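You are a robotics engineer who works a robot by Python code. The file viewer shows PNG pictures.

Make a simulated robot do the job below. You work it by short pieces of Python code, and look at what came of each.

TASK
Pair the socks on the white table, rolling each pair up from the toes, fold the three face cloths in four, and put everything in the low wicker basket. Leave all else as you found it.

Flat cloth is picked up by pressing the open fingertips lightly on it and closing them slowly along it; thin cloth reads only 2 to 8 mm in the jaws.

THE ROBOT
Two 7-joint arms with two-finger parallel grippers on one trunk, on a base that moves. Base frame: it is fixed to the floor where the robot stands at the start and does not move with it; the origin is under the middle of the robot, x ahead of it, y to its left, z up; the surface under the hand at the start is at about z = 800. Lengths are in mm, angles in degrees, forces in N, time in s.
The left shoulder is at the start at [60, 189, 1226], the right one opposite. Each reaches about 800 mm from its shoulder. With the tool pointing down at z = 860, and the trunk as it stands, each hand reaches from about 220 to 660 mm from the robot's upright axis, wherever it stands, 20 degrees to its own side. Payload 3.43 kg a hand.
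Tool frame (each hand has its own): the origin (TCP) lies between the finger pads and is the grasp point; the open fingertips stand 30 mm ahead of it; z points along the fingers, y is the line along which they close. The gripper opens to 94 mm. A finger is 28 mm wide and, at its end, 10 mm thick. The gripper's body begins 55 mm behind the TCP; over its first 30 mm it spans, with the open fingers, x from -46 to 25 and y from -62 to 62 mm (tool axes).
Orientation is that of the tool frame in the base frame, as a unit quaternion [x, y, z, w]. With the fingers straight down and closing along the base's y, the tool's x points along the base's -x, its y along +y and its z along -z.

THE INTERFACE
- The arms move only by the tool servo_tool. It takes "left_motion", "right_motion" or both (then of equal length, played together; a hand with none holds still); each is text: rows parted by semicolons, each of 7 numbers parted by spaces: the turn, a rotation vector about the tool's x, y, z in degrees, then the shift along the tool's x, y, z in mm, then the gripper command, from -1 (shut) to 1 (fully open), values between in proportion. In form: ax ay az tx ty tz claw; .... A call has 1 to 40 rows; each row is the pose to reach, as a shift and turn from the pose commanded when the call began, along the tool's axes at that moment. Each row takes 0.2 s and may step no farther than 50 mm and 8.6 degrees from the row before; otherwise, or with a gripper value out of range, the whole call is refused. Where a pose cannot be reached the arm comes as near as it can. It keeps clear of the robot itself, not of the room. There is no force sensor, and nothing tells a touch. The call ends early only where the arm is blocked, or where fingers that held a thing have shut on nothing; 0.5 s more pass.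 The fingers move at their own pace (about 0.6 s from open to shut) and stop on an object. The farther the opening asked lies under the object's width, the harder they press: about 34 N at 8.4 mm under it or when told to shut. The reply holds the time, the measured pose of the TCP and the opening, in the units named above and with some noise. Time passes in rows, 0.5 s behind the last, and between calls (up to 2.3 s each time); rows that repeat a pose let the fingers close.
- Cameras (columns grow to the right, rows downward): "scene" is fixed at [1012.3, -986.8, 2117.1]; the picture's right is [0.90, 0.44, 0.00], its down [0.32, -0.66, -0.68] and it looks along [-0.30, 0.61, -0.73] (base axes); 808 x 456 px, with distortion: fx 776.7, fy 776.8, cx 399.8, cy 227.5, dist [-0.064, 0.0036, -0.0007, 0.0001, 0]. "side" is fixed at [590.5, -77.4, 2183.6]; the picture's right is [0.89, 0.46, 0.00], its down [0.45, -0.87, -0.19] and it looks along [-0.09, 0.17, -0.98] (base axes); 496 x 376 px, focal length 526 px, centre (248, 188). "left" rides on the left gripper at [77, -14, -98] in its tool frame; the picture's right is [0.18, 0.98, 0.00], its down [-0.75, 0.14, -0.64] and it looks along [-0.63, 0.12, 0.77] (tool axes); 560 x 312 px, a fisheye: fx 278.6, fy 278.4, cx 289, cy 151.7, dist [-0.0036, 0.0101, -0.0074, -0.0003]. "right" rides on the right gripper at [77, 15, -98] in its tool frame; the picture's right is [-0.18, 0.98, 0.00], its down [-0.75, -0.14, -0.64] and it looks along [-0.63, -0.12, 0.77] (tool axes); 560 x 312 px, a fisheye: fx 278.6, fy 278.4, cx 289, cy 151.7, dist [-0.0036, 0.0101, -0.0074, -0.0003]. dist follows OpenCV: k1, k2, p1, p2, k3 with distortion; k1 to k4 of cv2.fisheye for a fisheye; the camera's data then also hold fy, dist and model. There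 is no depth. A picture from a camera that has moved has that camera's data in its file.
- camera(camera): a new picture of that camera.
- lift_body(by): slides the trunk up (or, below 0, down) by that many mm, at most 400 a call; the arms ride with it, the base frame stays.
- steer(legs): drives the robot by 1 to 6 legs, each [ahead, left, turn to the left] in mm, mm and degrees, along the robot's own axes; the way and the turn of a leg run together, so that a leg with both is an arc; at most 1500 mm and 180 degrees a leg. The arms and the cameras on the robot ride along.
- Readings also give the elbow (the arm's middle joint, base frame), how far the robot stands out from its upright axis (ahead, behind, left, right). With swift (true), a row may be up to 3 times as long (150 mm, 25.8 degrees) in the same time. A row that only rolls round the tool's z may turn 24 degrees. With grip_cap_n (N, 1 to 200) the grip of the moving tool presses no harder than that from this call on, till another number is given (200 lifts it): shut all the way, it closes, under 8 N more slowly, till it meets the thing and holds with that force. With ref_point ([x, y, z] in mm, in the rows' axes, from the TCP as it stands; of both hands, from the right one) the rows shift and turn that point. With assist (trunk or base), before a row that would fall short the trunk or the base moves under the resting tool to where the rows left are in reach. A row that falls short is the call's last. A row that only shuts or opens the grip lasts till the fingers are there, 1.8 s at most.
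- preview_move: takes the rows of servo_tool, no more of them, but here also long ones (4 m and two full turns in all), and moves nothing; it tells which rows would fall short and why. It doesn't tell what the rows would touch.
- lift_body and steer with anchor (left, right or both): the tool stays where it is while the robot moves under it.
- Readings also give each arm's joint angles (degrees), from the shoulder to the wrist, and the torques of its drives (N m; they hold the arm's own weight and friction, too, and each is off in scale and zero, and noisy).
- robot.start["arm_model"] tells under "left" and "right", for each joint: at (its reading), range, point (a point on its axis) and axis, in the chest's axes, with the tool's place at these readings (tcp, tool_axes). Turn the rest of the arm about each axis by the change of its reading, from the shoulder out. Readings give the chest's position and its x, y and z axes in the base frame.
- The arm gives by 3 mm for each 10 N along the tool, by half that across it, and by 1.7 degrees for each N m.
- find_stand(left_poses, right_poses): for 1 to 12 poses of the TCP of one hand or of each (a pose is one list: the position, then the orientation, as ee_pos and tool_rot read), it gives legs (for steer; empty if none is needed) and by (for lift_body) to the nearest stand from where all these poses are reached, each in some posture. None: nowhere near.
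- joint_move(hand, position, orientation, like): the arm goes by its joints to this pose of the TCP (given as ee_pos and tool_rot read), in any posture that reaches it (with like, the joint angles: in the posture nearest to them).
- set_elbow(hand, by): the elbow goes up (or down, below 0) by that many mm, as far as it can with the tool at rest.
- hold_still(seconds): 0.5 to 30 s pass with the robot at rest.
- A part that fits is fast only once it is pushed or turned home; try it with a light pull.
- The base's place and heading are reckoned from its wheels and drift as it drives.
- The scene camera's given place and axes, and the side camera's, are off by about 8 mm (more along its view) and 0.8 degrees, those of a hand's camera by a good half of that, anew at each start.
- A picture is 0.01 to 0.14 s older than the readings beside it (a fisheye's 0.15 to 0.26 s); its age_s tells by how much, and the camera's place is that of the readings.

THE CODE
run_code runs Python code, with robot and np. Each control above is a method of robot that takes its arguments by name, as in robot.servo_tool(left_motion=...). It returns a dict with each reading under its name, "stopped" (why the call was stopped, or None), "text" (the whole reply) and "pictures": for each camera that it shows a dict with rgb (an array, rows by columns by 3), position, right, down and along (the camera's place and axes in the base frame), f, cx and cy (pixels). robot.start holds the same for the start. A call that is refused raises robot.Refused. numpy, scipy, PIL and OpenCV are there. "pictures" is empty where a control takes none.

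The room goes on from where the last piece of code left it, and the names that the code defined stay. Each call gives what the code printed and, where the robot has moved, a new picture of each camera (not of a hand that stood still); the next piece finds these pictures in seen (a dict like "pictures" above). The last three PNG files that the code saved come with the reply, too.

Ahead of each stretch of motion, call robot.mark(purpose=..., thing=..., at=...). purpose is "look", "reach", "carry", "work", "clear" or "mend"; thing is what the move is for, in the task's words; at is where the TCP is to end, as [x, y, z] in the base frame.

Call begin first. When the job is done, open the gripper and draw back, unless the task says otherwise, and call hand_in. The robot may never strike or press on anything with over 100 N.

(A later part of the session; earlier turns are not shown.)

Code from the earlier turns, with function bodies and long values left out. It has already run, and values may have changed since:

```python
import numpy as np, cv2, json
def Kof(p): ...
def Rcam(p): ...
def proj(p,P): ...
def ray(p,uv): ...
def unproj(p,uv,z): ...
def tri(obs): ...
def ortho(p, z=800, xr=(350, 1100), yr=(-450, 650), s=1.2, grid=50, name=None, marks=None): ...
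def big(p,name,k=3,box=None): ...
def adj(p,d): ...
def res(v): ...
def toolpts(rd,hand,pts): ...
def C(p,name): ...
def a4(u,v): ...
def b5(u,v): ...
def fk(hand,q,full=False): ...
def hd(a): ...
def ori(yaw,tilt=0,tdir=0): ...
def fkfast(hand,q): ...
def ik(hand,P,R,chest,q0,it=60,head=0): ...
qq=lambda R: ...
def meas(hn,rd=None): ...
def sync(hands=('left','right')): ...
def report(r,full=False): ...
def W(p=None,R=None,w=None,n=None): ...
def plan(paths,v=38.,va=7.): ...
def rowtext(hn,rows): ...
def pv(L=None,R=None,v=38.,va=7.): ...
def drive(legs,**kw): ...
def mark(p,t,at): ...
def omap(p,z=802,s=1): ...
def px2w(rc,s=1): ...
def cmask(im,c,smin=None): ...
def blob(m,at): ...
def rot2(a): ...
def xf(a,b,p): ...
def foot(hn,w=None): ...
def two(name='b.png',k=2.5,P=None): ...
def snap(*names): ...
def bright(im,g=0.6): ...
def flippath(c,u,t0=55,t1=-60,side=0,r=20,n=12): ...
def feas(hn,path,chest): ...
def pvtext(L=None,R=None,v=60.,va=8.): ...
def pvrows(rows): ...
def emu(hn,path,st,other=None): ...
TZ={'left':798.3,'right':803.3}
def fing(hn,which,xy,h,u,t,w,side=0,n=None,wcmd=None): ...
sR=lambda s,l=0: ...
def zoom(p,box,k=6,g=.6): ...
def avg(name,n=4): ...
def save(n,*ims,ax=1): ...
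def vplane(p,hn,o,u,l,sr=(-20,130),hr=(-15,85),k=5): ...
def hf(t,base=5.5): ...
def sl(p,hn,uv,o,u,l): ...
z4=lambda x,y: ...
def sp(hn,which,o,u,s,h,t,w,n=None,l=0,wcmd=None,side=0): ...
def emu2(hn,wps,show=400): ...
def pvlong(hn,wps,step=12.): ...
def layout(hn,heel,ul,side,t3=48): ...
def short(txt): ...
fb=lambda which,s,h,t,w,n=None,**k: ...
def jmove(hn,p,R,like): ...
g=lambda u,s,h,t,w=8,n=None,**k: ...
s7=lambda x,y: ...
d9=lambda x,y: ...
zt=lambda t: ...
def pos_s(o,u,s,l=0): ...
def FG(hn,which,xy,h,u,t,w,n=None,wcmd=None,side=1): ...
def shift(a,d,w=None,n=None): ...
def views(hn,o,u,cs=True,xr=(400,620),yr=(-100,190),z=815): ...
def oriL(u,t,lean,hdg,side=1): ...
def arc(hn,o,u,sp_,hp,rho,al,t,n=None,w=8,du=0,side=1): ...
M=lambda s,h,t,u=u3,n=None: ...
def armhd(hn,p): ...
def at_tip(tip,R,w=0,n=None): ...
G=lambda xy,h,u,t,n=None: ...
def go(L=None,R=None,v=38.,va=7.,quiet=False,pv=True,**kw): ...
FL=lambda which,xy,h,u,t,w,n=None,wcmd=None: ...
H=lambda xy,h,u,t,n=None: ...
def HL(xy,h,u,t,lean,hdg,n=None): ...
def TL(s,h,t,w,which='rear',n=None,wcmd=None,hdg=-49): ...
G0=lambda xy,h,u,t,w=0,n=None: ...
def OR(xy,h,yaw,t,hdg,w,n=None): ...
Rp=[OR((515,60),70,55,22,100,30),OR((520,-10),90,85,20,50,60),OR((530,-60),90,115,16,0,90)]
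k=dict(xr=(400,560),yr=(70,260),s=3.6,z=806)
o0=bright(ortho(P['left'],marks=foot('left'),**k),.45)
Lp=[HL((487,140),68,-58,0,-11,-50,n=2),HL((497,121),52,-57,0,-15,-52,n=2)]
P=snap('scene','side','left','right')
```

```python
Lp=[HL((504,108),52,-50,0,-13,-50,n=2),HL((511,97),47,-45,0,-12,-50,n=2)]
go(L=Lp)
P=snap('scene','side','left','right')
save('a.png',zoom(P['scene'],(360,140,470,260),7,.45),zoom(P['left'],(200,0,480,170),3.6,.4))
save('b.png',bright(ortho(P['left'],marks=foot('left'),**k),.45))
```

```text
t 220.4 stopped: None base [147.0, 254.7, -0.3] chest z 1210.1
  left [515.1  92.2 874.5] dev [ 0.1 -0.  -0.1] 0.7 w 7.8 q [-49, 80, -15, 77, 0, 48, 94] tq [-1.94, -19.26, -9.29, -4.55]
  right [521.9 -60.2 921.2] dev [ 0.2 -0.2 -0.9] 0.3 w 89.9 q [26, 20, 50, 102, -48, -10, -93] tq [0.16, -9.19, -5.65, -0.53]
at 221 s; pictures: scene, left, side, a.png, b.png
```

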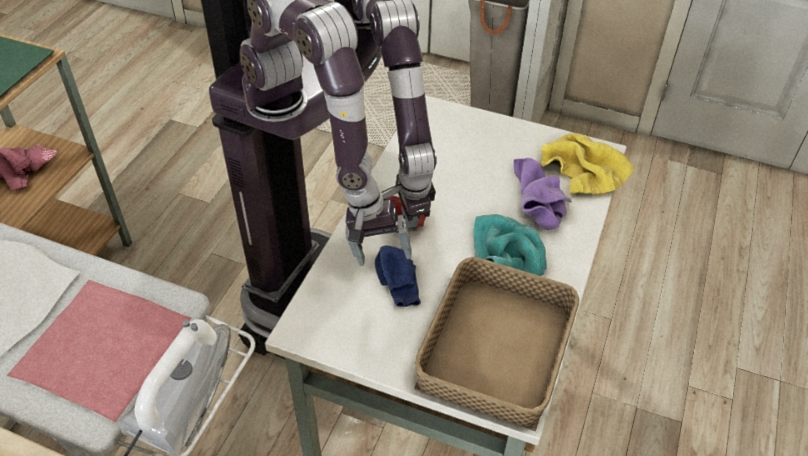

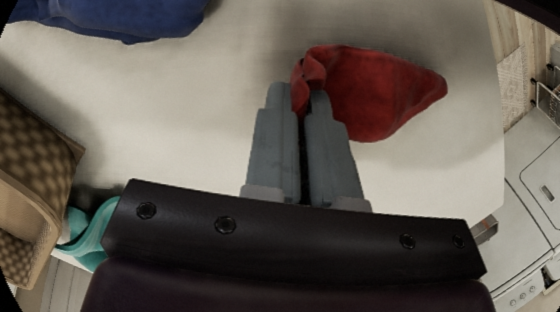

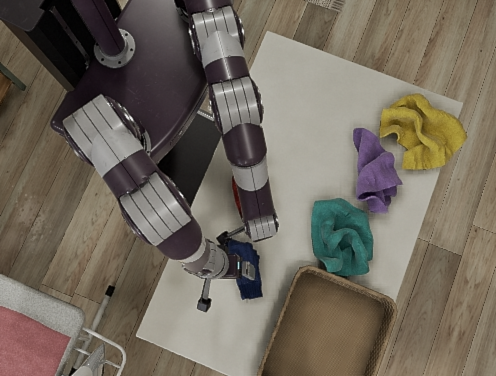

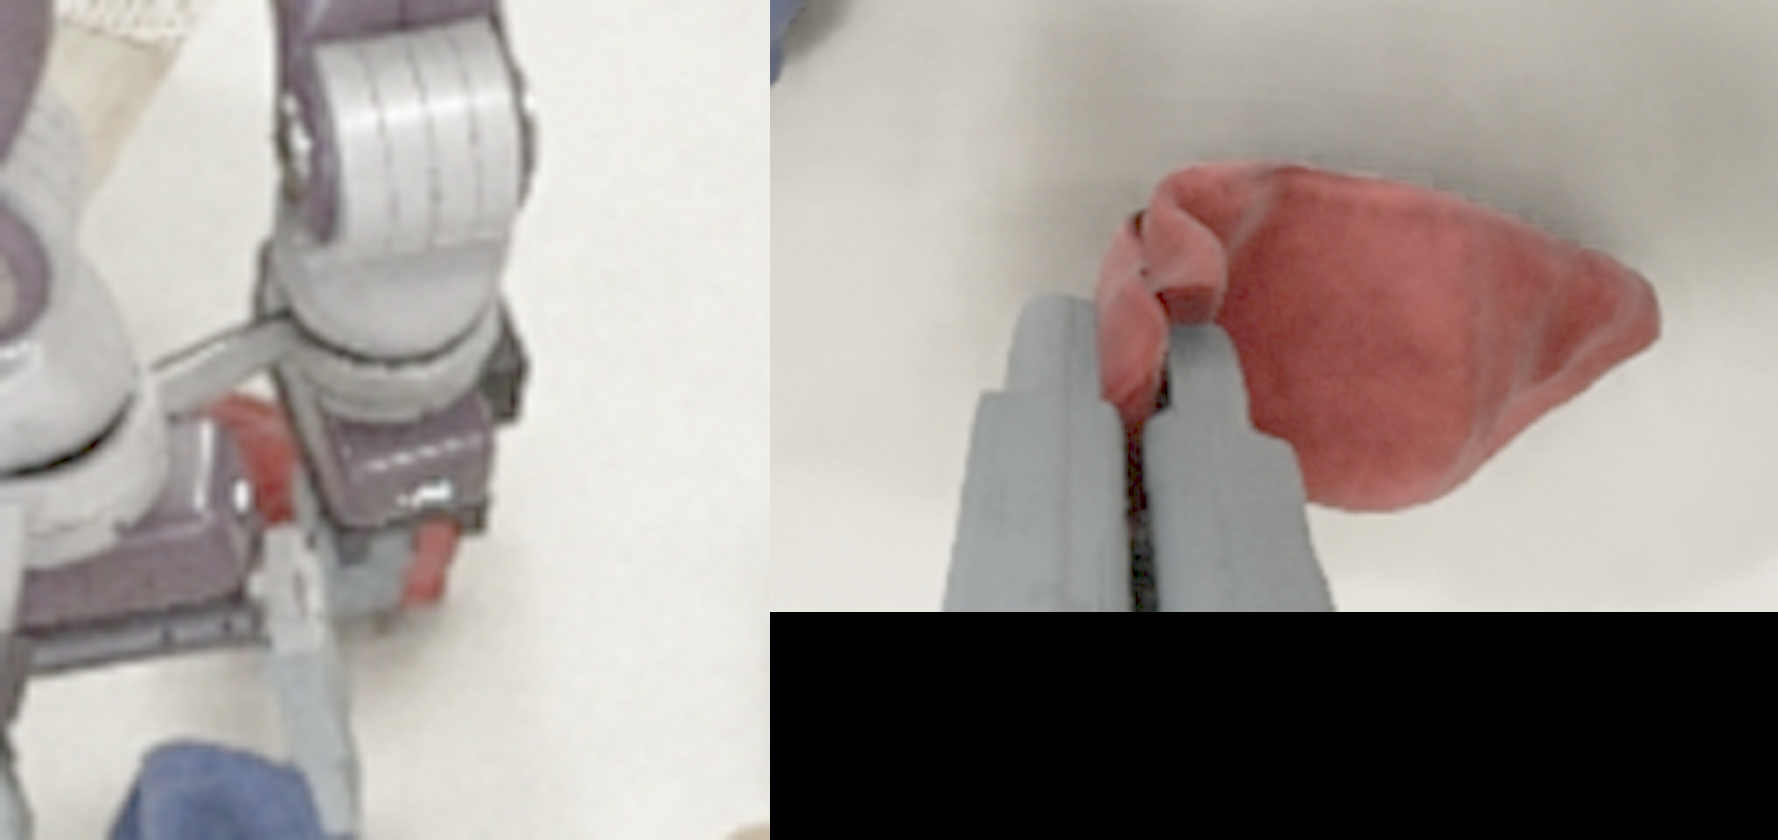

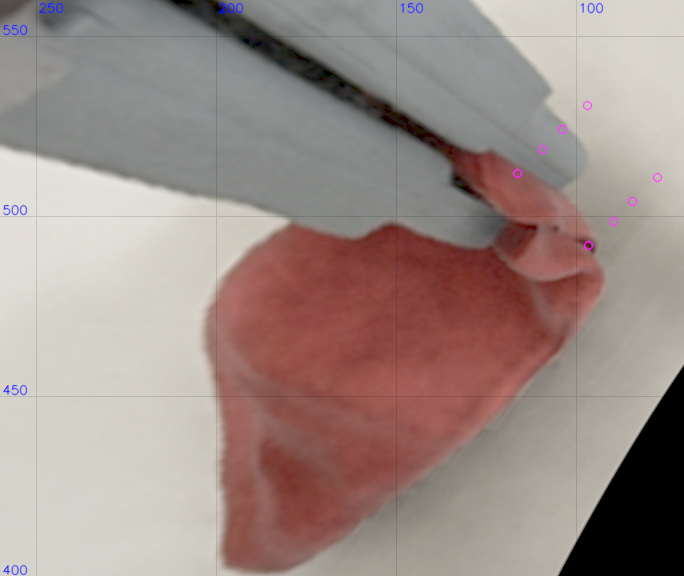

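```python
pl,Rl=meas('left'); pr_,Rr=meas('right')
cam=pl+Rl.apply([77,-14,-98]); print('left cam',cam.round(), 'in right tool frame',Rr.inv().apply(cam-pr_).round())
for x in(-46,25):
    for y in(-62,62):
        c=pl+Rl.apply([x,y,-70]); print('L body',c.round(),Rr.inv().apply(c-pr_).round())
save('a.png',zoom(P['side'],(190,190,300,310),8,.5),zoom(P['scene'],(335,140,445,260),8,.5))
```

```text
left cam [482.  14. 967.] in right tool frame [-78.  -8. -54.]
L body [600.  71. 931.] [ -86. -125.   12.]
L body [514. 157. 956.] [-196.  -94.  -35.]
L body [549.  21. 930.] [-61. -60.  -1.]
L body [464. 107. 955.] [-172.  -29.  -48.]
at 221 s; pictures: a.png
```

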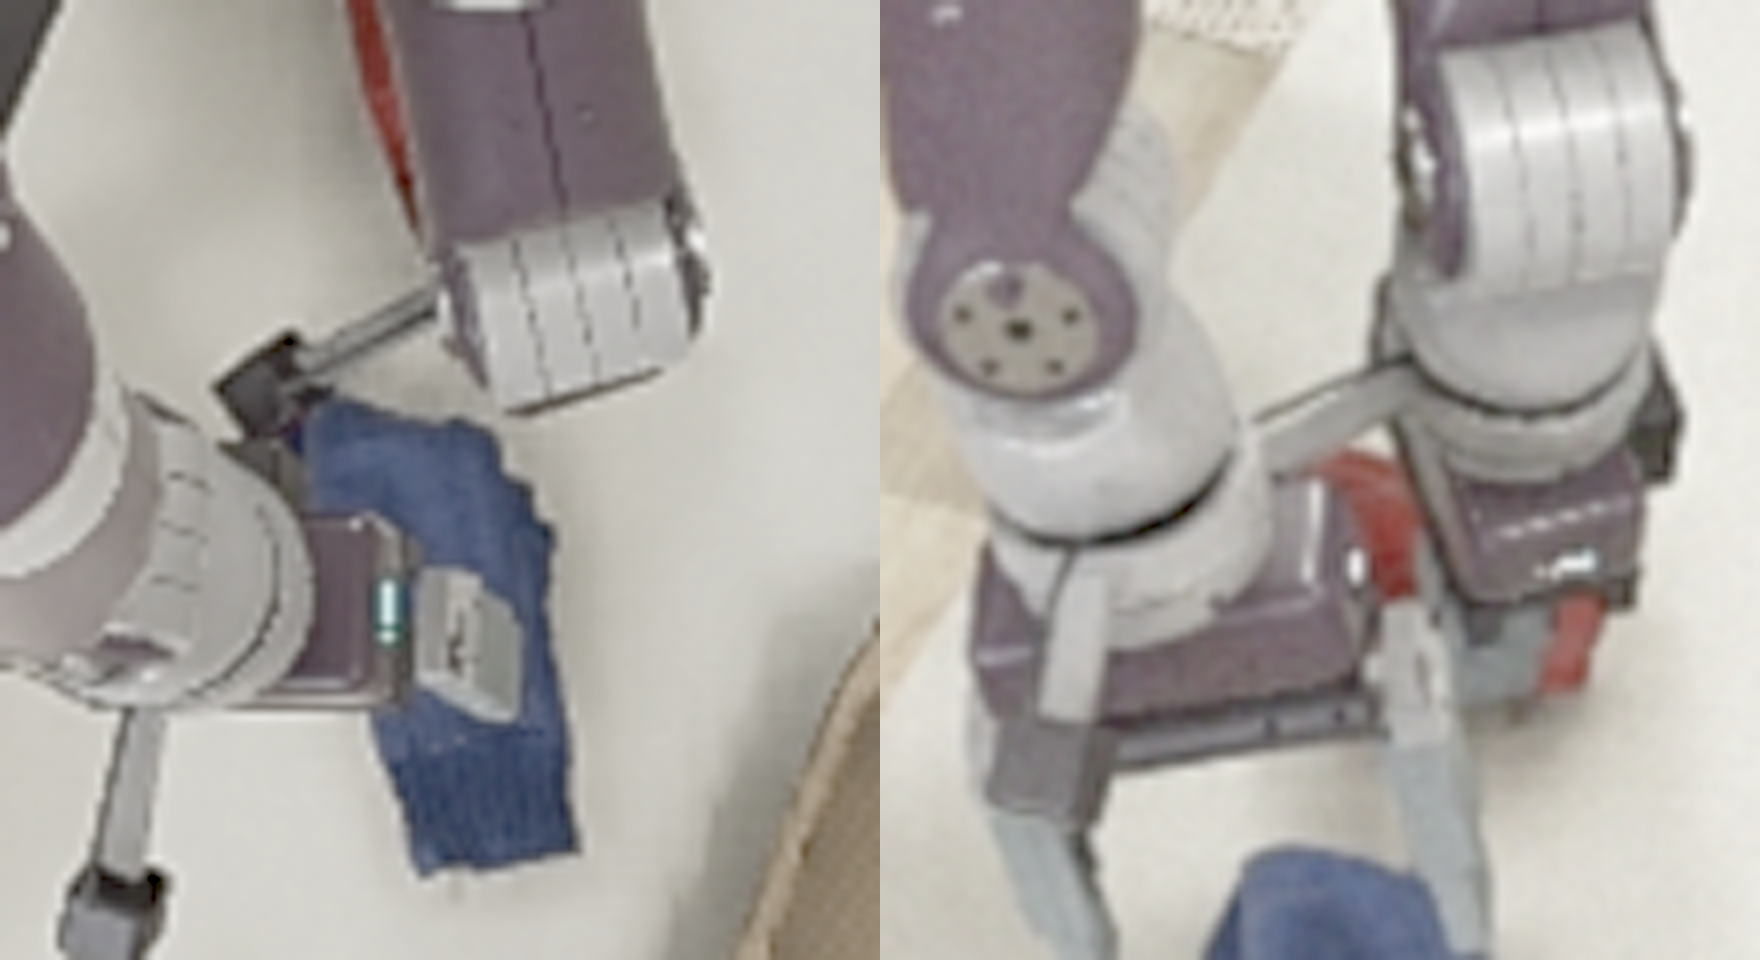

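```python
def TL2(xy,h,u,t,w,which,n=None,hdg=-52):
    R=oriL(u,0,t,hdg,0); sg={'rear':1,'front':-1,'mid':0}[which]
    return W(np.array([xy[0],xy[1],TZ['left']+h])-R.apply([0,sg*w/2,30]),R,w,n)
Rp=[OR((535,-95),90,118,16,-8,90,n=2)]
Lp=[HL((511,96),38,-50,0,-12,-50,n=2),HL((513,92),21,-53,0,-12,-52,n=3)]
go(L=Lp,R=Rp,quiet=True)
rel=[TL2((512,94),22,-53,-10,46,'rear',n=3),TL2((521,81),34,-53,-7,46,'rear',n=2),TL2((524,78),62,-55,-3,46,'rear',n=2),
     TL2((530,170),110,-62,8,50,'mid',hdg=-40)]
print(pvtext(L=rel,v=38,va=7))
mark('clear','red socks',rel[-1]['p'])
go(L=rel)
P=snap('scene','side','left','right')
k=dict(xr=(380,620),yr=(-130,240),s=2.6,z=812)
save('a.png',zoom(P['scene'],(350,150,470,320),6,.45),zoom(P['left'],(100,0,400,170),3.2,.4))
save('b.png',bright(ortho(P['left'],**k),.45),bright(ortho(P['right'],**k),.45),ax=0)
```

```text
(11 rows) every row is in reach
t 227.5 stopped: None base [147.0, 254.6, -0.3] chest z 1210.1
  left [526.7 171.8 937.7] dev [-0.1 -0.9 -0.3] 0.2 w 48.7 q [-41, 54, -6, 114, -2, 11, 70] tq [-1.48, -14.76, -7.26, -2.88]
  right [526.6 -94.3 921.3] dev [-0.2 -0.5 -0.8] 0.3 w 89.9 q [30, 21, 49, 99, -52, -8, -96] tq [-0.06, -11.12, -7.0, -2.43]
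at 228 s; pictures: scene, right, left, side, a.png, b.png
```

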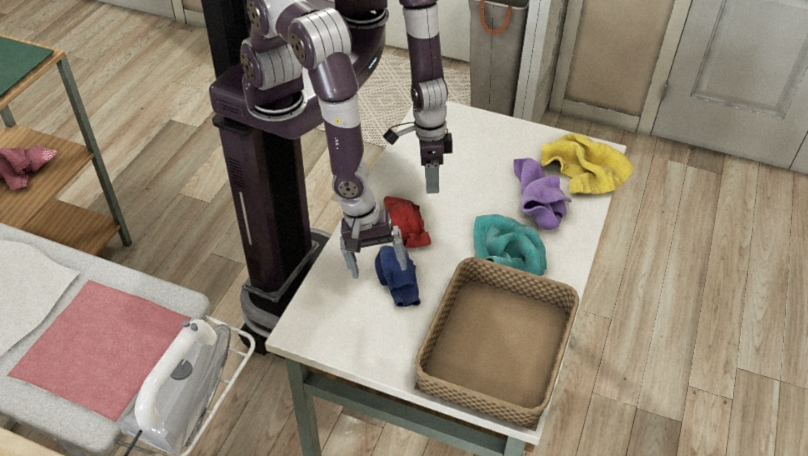

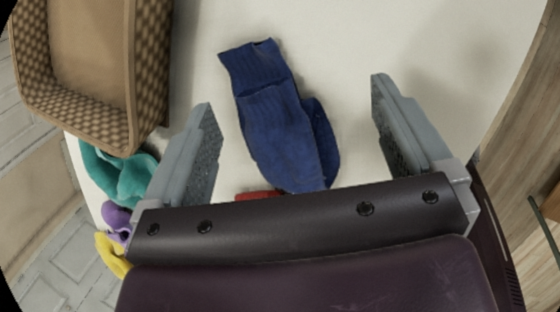

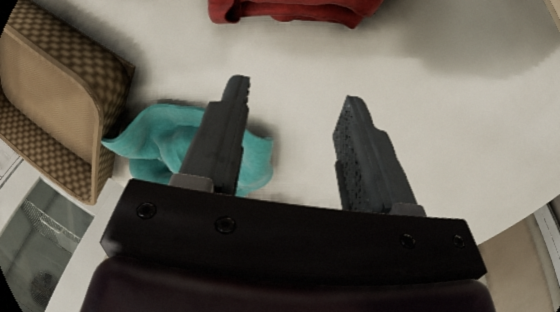

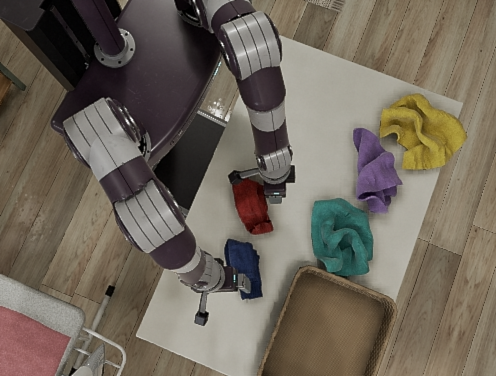

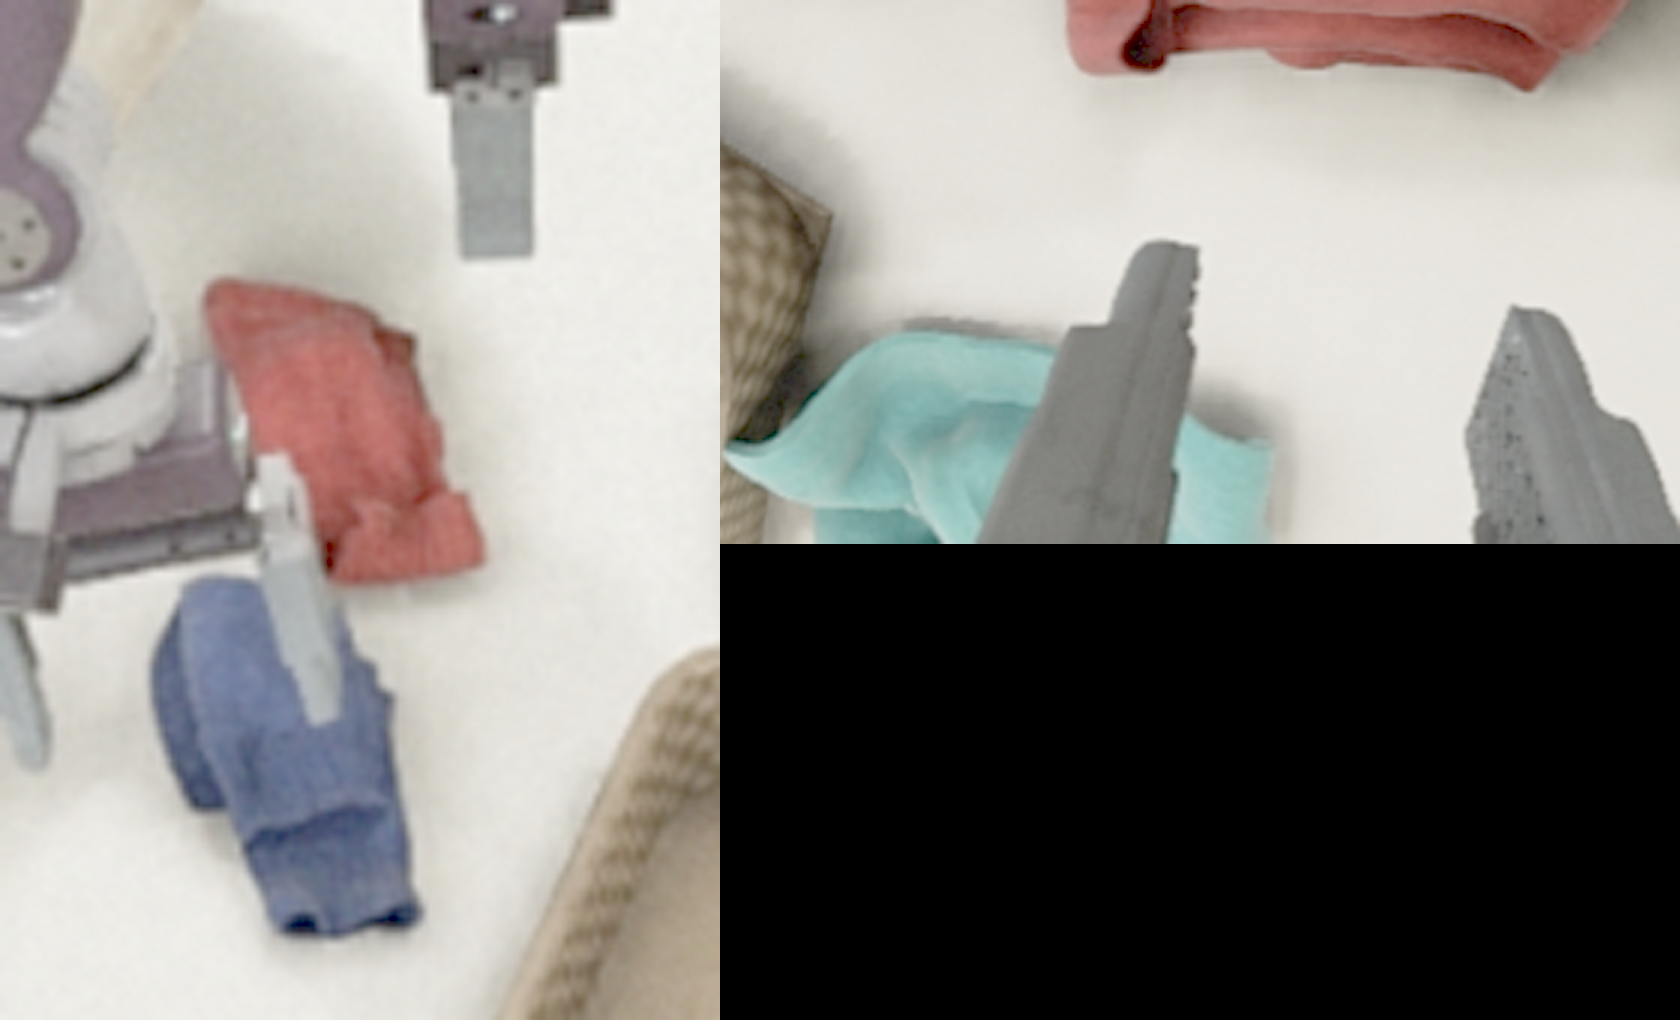

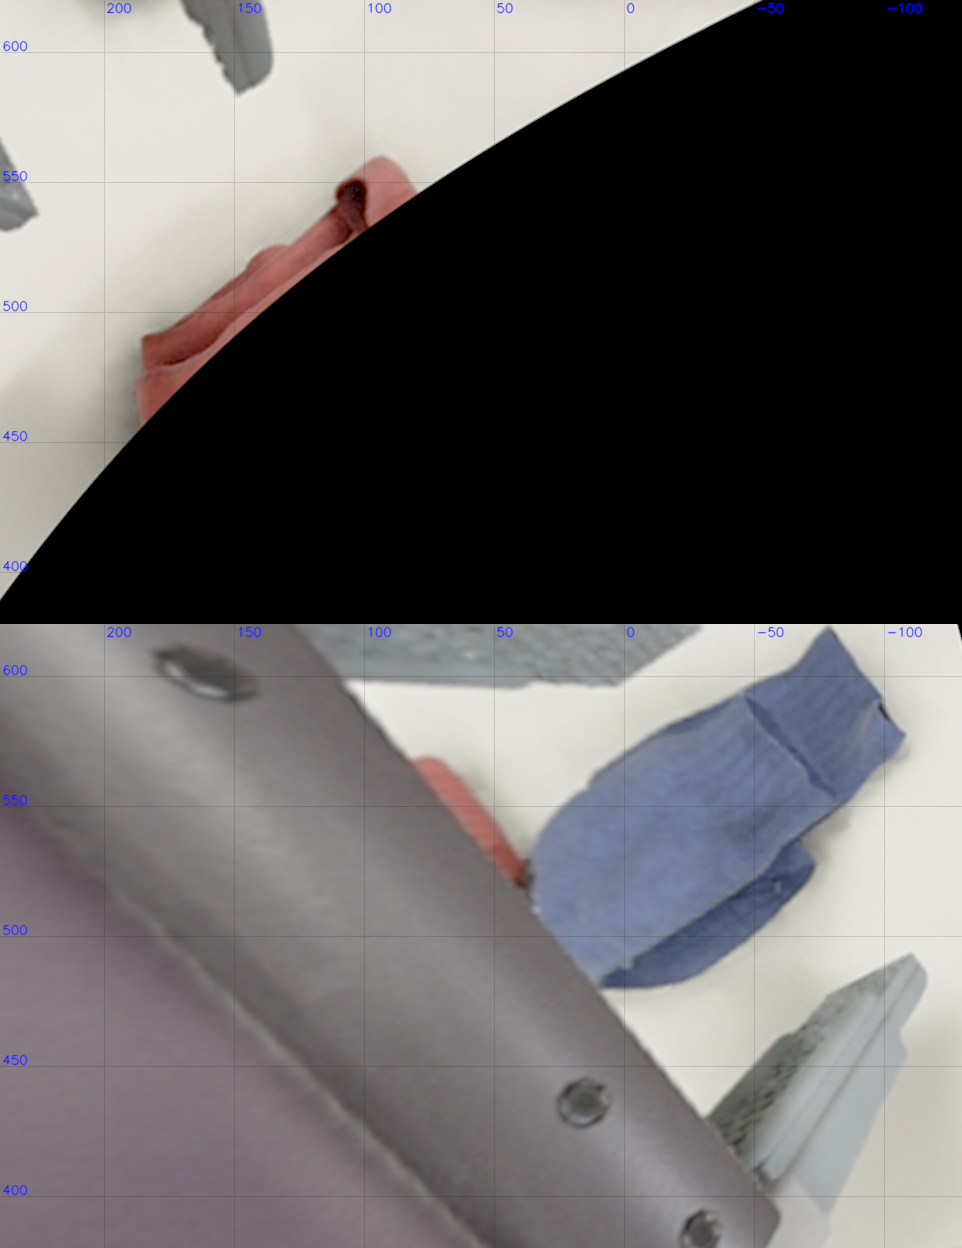

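```python
P={n:avg(n,6) for n in('scene','side','left')}
k=dict(xr=(390,630),yr=(-120,230),s=3,z=815)
save('a.png',bright(ortho(C(P['side'],'side'),**k),.45),bright(ortho(C(P['scene'],'scene'),**k),.45),ax=0)
save('b.png',zoom(P['left'],(195,0,395,45),8,.4))
```

```text
at 228 s; pictures: a.png, b.png
```

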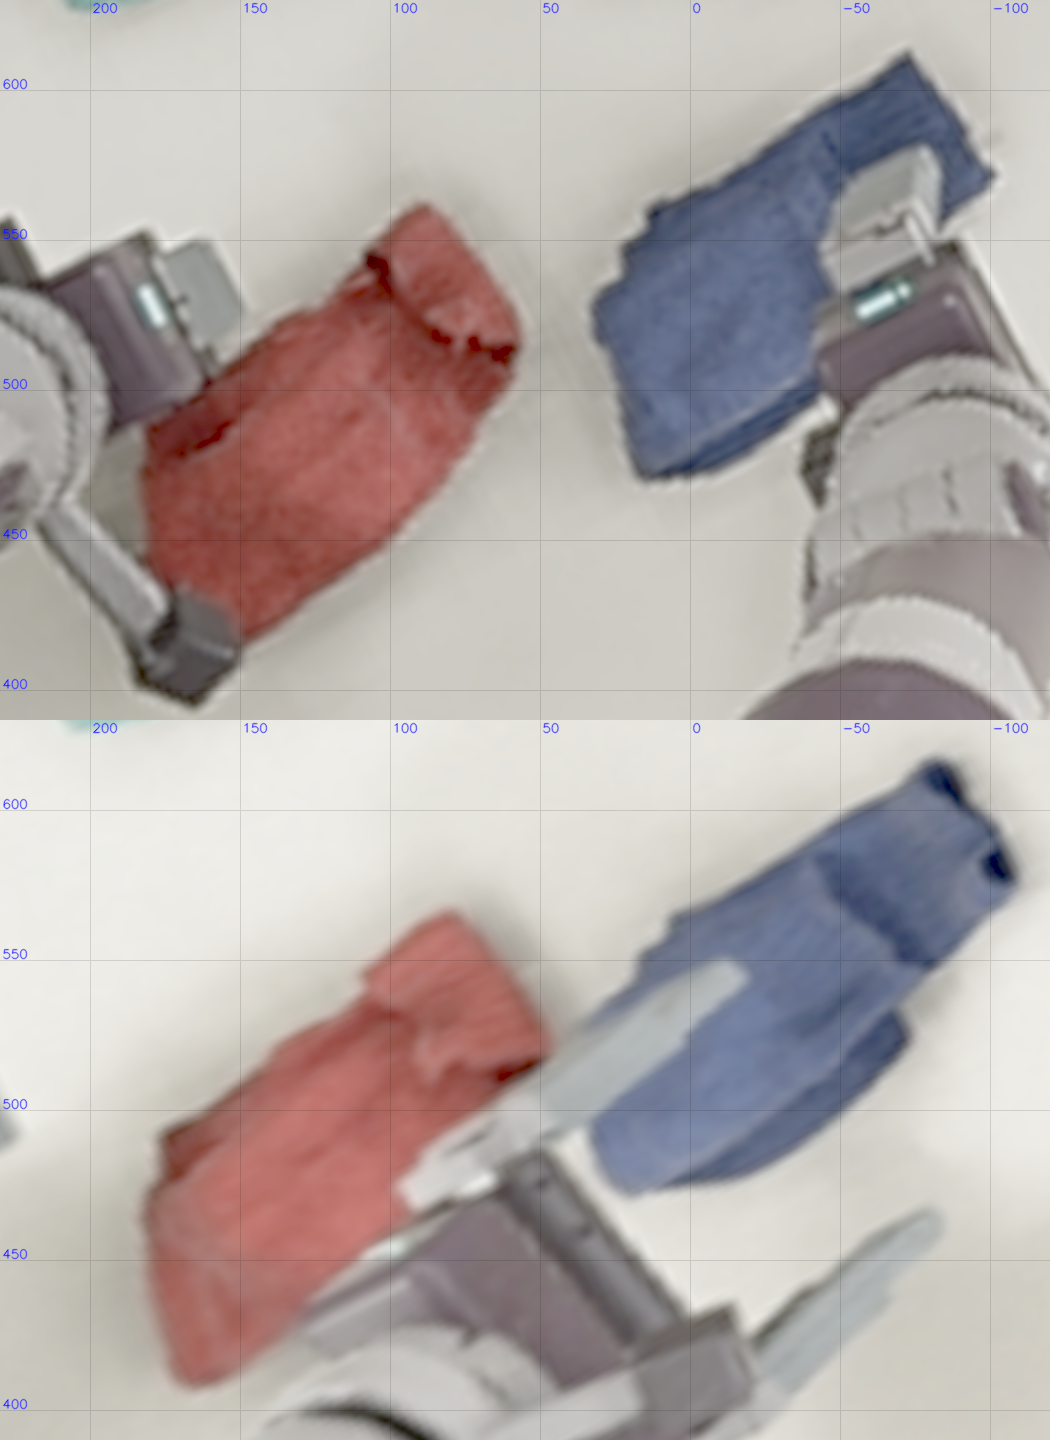

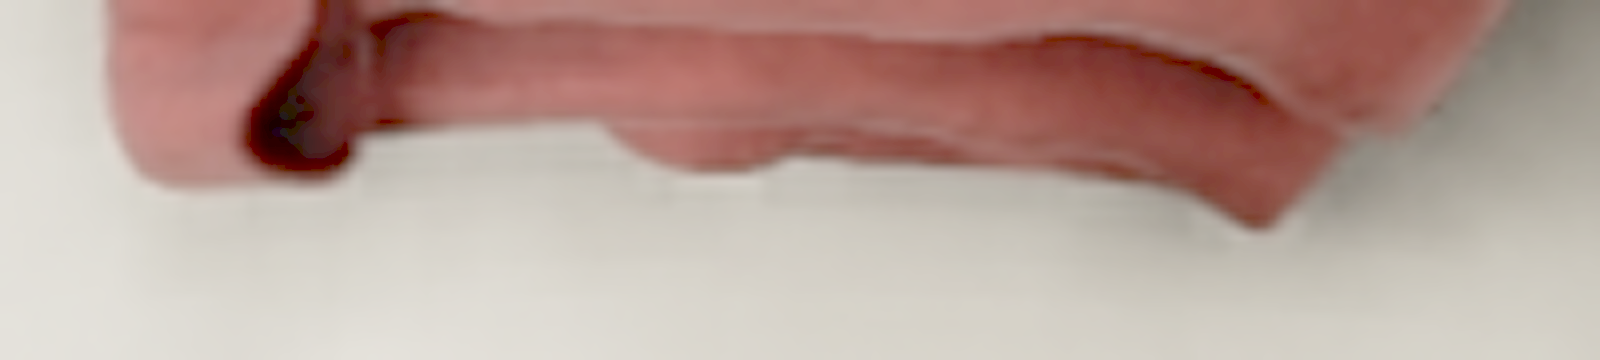

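```python
u5=-57; c5=(518,98)
hv=[TL2((522,120),70,u5,5,10,'mid',n=2),TL2(c5,34,u5,4,4,'rear',n=2)]
mark('mend','cuffs of the red socks',hv[-1]['p'])
go(L=hv)
P=snap('scene','side','left')
k=dict(xr=(440,600),yr=(30,190),s=4.5,z=812)
save('a.png',zoom(P['left'],(200,0,420,150),4.5,.4),bright(ortho(P['left'],marks=foot('left'),**k),.45))
```

```text
t 229.0 stopped: None base [147.0, 254.7, -0.3] chest z 1209.9
  left [517.9  98.6 861.9] dev [ 0.1  0.6 -0.5] 0.3 w 4.6 q [-48, 71, -7, 92, 0, 19, 81] tq [-1.6, -17.09, -7.7, -2.73]
  right [526.5 -93.5 921.8] dev [-0.3  0.3 -0.3] 0.3 w 89.9 q [30, 21, 49, 99, -51, -7, -96] tq [0.54, -9.98, -7.35, -2.16]
at 229 s; pictures: scene, left, side, a.png
```

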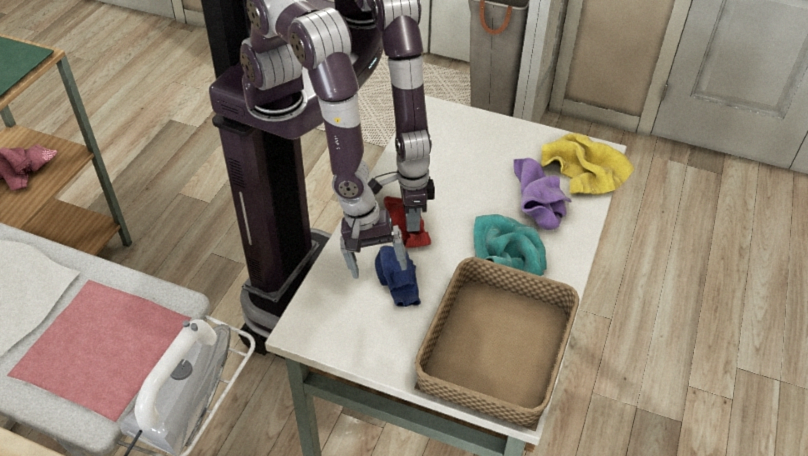

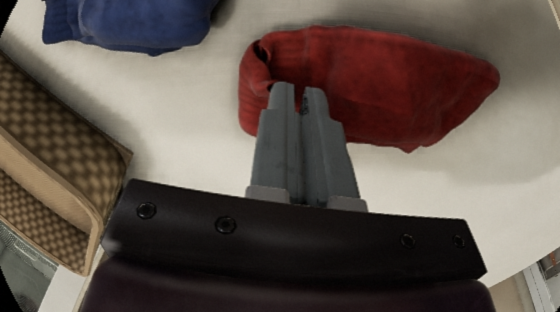

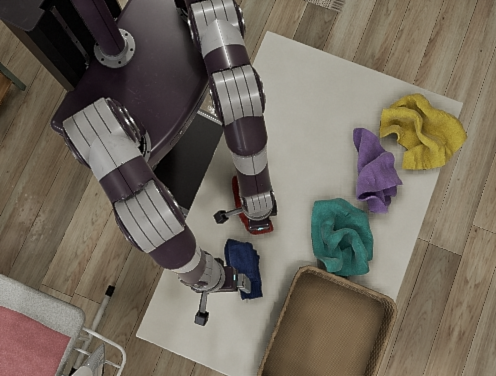

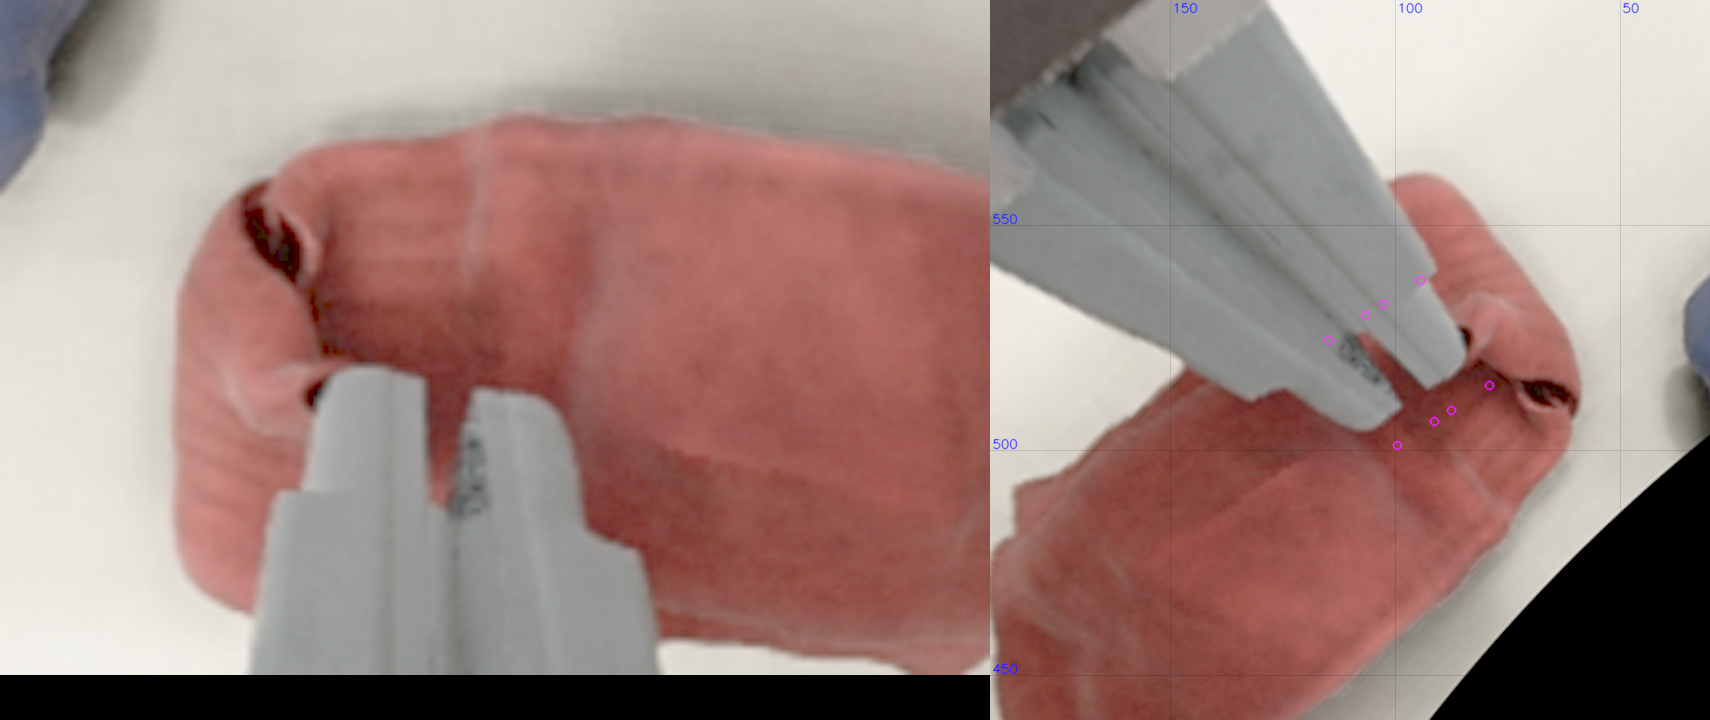

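```python
c5=(515,102)
st=[TL2(c5,14,u5,6,4,'rear',n=2),TL2(c5,2.5,u5,7,4,'rear',n=2),TL2(c5,2.5,u5,6,24,'rear',n=2),TL2(c5,2.5,u5,2.5,46,'rear',n=3),TL2(c5,2.5,u5,1,54,'rear',n=2),
    TL2(c5,40,u5,2,58,'rear',n=3)]
mark('mend','cuffs of the red socks',st[-2]['p'])
go(L=st)
P=snap('scene','side','left')
k=dict(xr=(420,610),yr=(10,200),s=3.8,z=808)
save('a.png',zoom(P['left'],(160,0,480,150),3.4,.4),bright(ortho(P['left'],marks=foot('left'),**k),.45))
save('b.png',zoom(P['scene'],(360,170,470,280),7,.45))
```

```text
t 232.5 stopped: None base [147.0, 254.6, -0.3] chest z 1209.9
  left [531.1  78.4 869.3] dev [ 1.  -0.1  0. ] 0.3 w 58.3 q [-48, 74, -9, 84, 0, 28, 82] tq [-1.56, -17.2, -8.5, -3.14]
  right [526.8 -93.8 921.5] dev [-0.   0.  -0.6] 0.3 w 89.9 q [30, 21, 49, 99, -51, -7, -96] tq [0.74, -10.98, -6.79, -2.33]
at 233 s; pictures: scene, left, side, a.png, b.png
```

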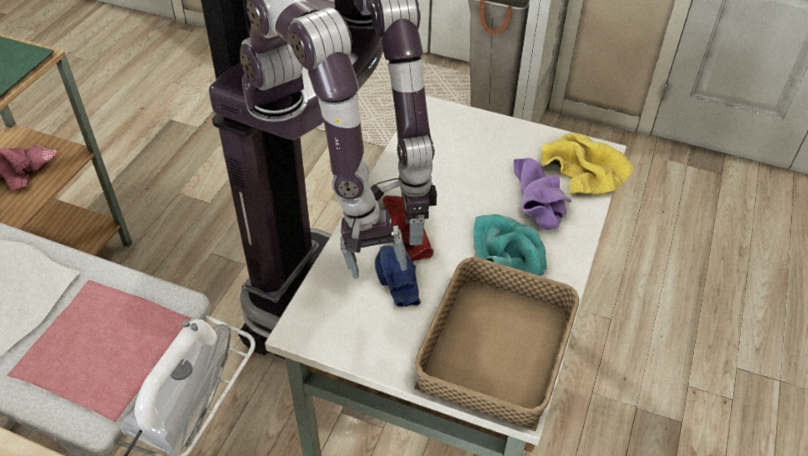

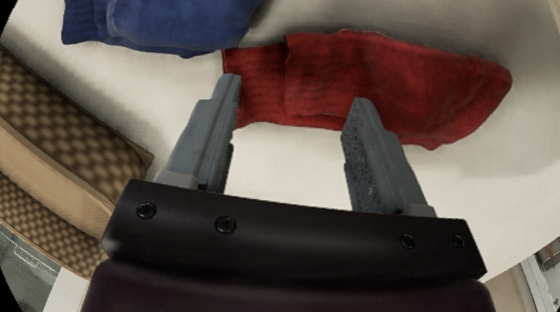

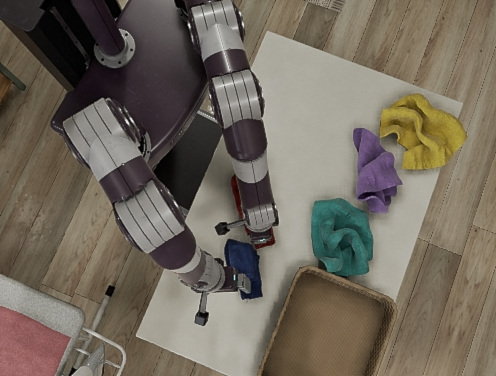

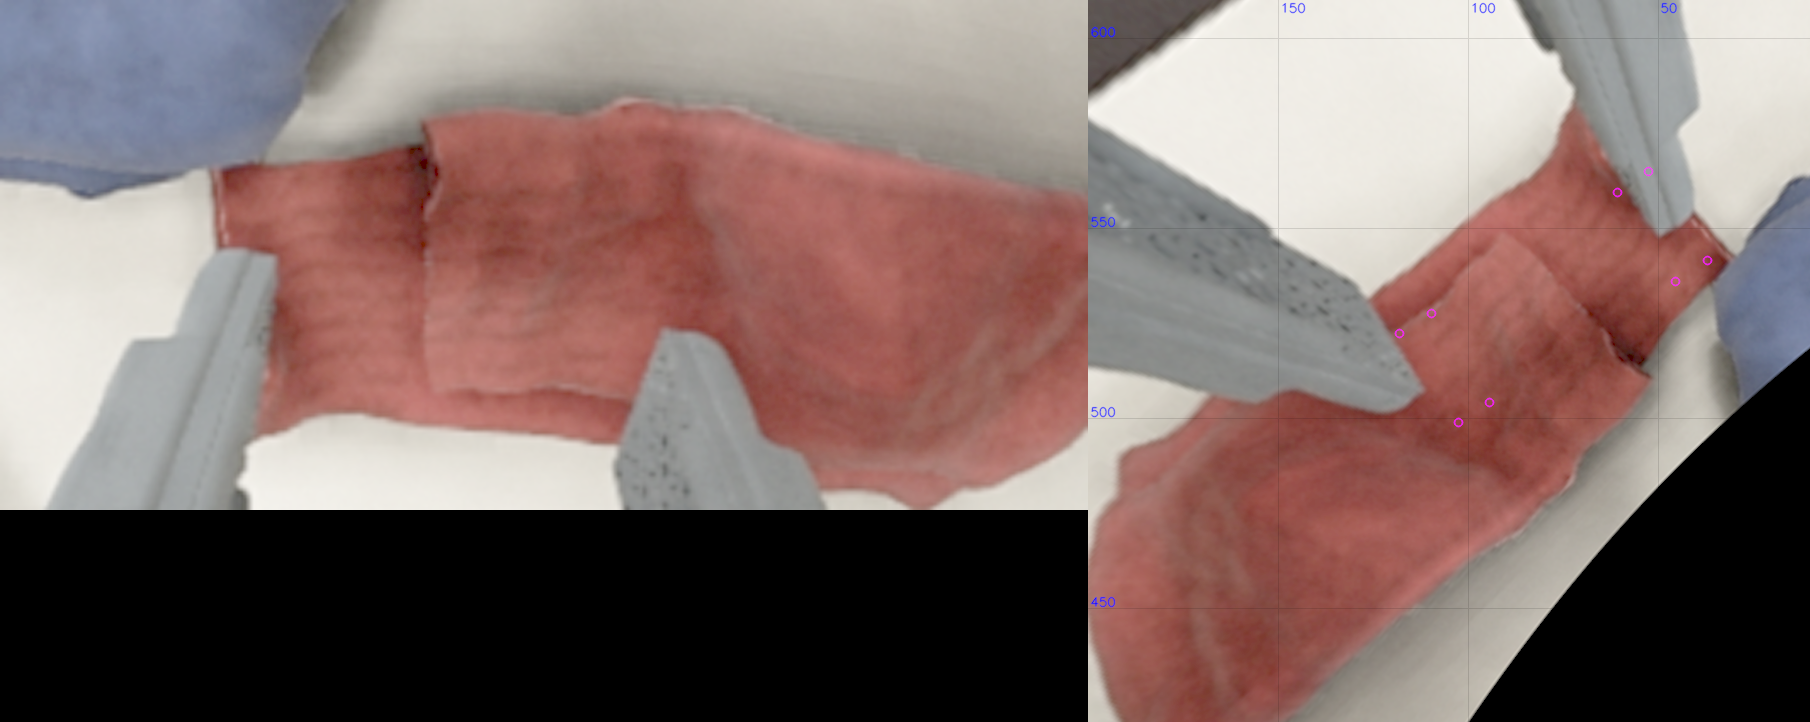

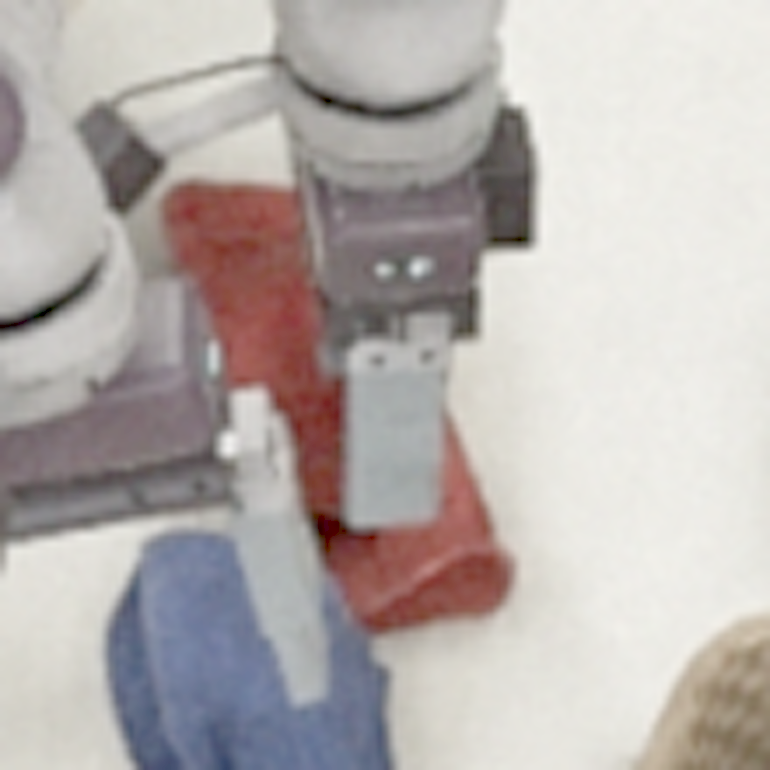

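```python
ub=124; ax=hd(ub-90)[:2]; cB=np.array([537.,-5.])
Lp=[at_tip(np.array([535,130,TZ['left']+95]),ori(30,6,-45),60),at_tip(np.array([545,290,TZ['left']+125]),ori(15,0,0),60),at_tip(np.array([560,420,TZ['left']+125]),ori(0,0,0),60)]
Rp=[OR((535,-85),90,100,16,-20,92),OR((537,-40),85,62,10,-16,94),OR(cB,58,ub-90,0,-13,94)]
print(pvtext(L=Lp,R=Rp,v=38,va=7))
mark('reach','blue roll',Rp[-1]['p'])
go(L=Lp,R=Rp)
P=snap('scene','side','right')
k=dict(xr=(440,630),yr=(-120,90),s=3.8,z=815)
save('a.png',zoom(P['right'],(130,0,450,170),3.2,.4),bright(ortho(P['right'],marks=foot('right'),**k),.45))
k=dict(xr=(640,960),yr=(-290,90),s=2.2,z=805)
save('b.png',bright(ortho(C(P['scene'],'scene'),**k),.6),bright(ortho(C(P['side'],'side'),**k),.6))
```

```text
(14 rows) every row is in reach
t 236.6 stopped: None base [147.0, 254.7, -0.3] chest z 1210.0
  left [560.  419.8 952.8] dev [ 0.  -0.2 -0.5] 0.4 w 61.2 q [-4, 44, 1, 120, 1, 15, 3] tq [-1.69, -13.65, -6.22, -1.97]
  right [536.6  -4.3 891.1] dev [-0.4  0.7 -0.2] 0.3 w 93.1 q [12, 29, 47, 91, 0, 12, -46] tq [0.35, -11.48, -6.73, -2.35]
at 237 s; pictures: scene, right, left, side, a.png, b.png
```

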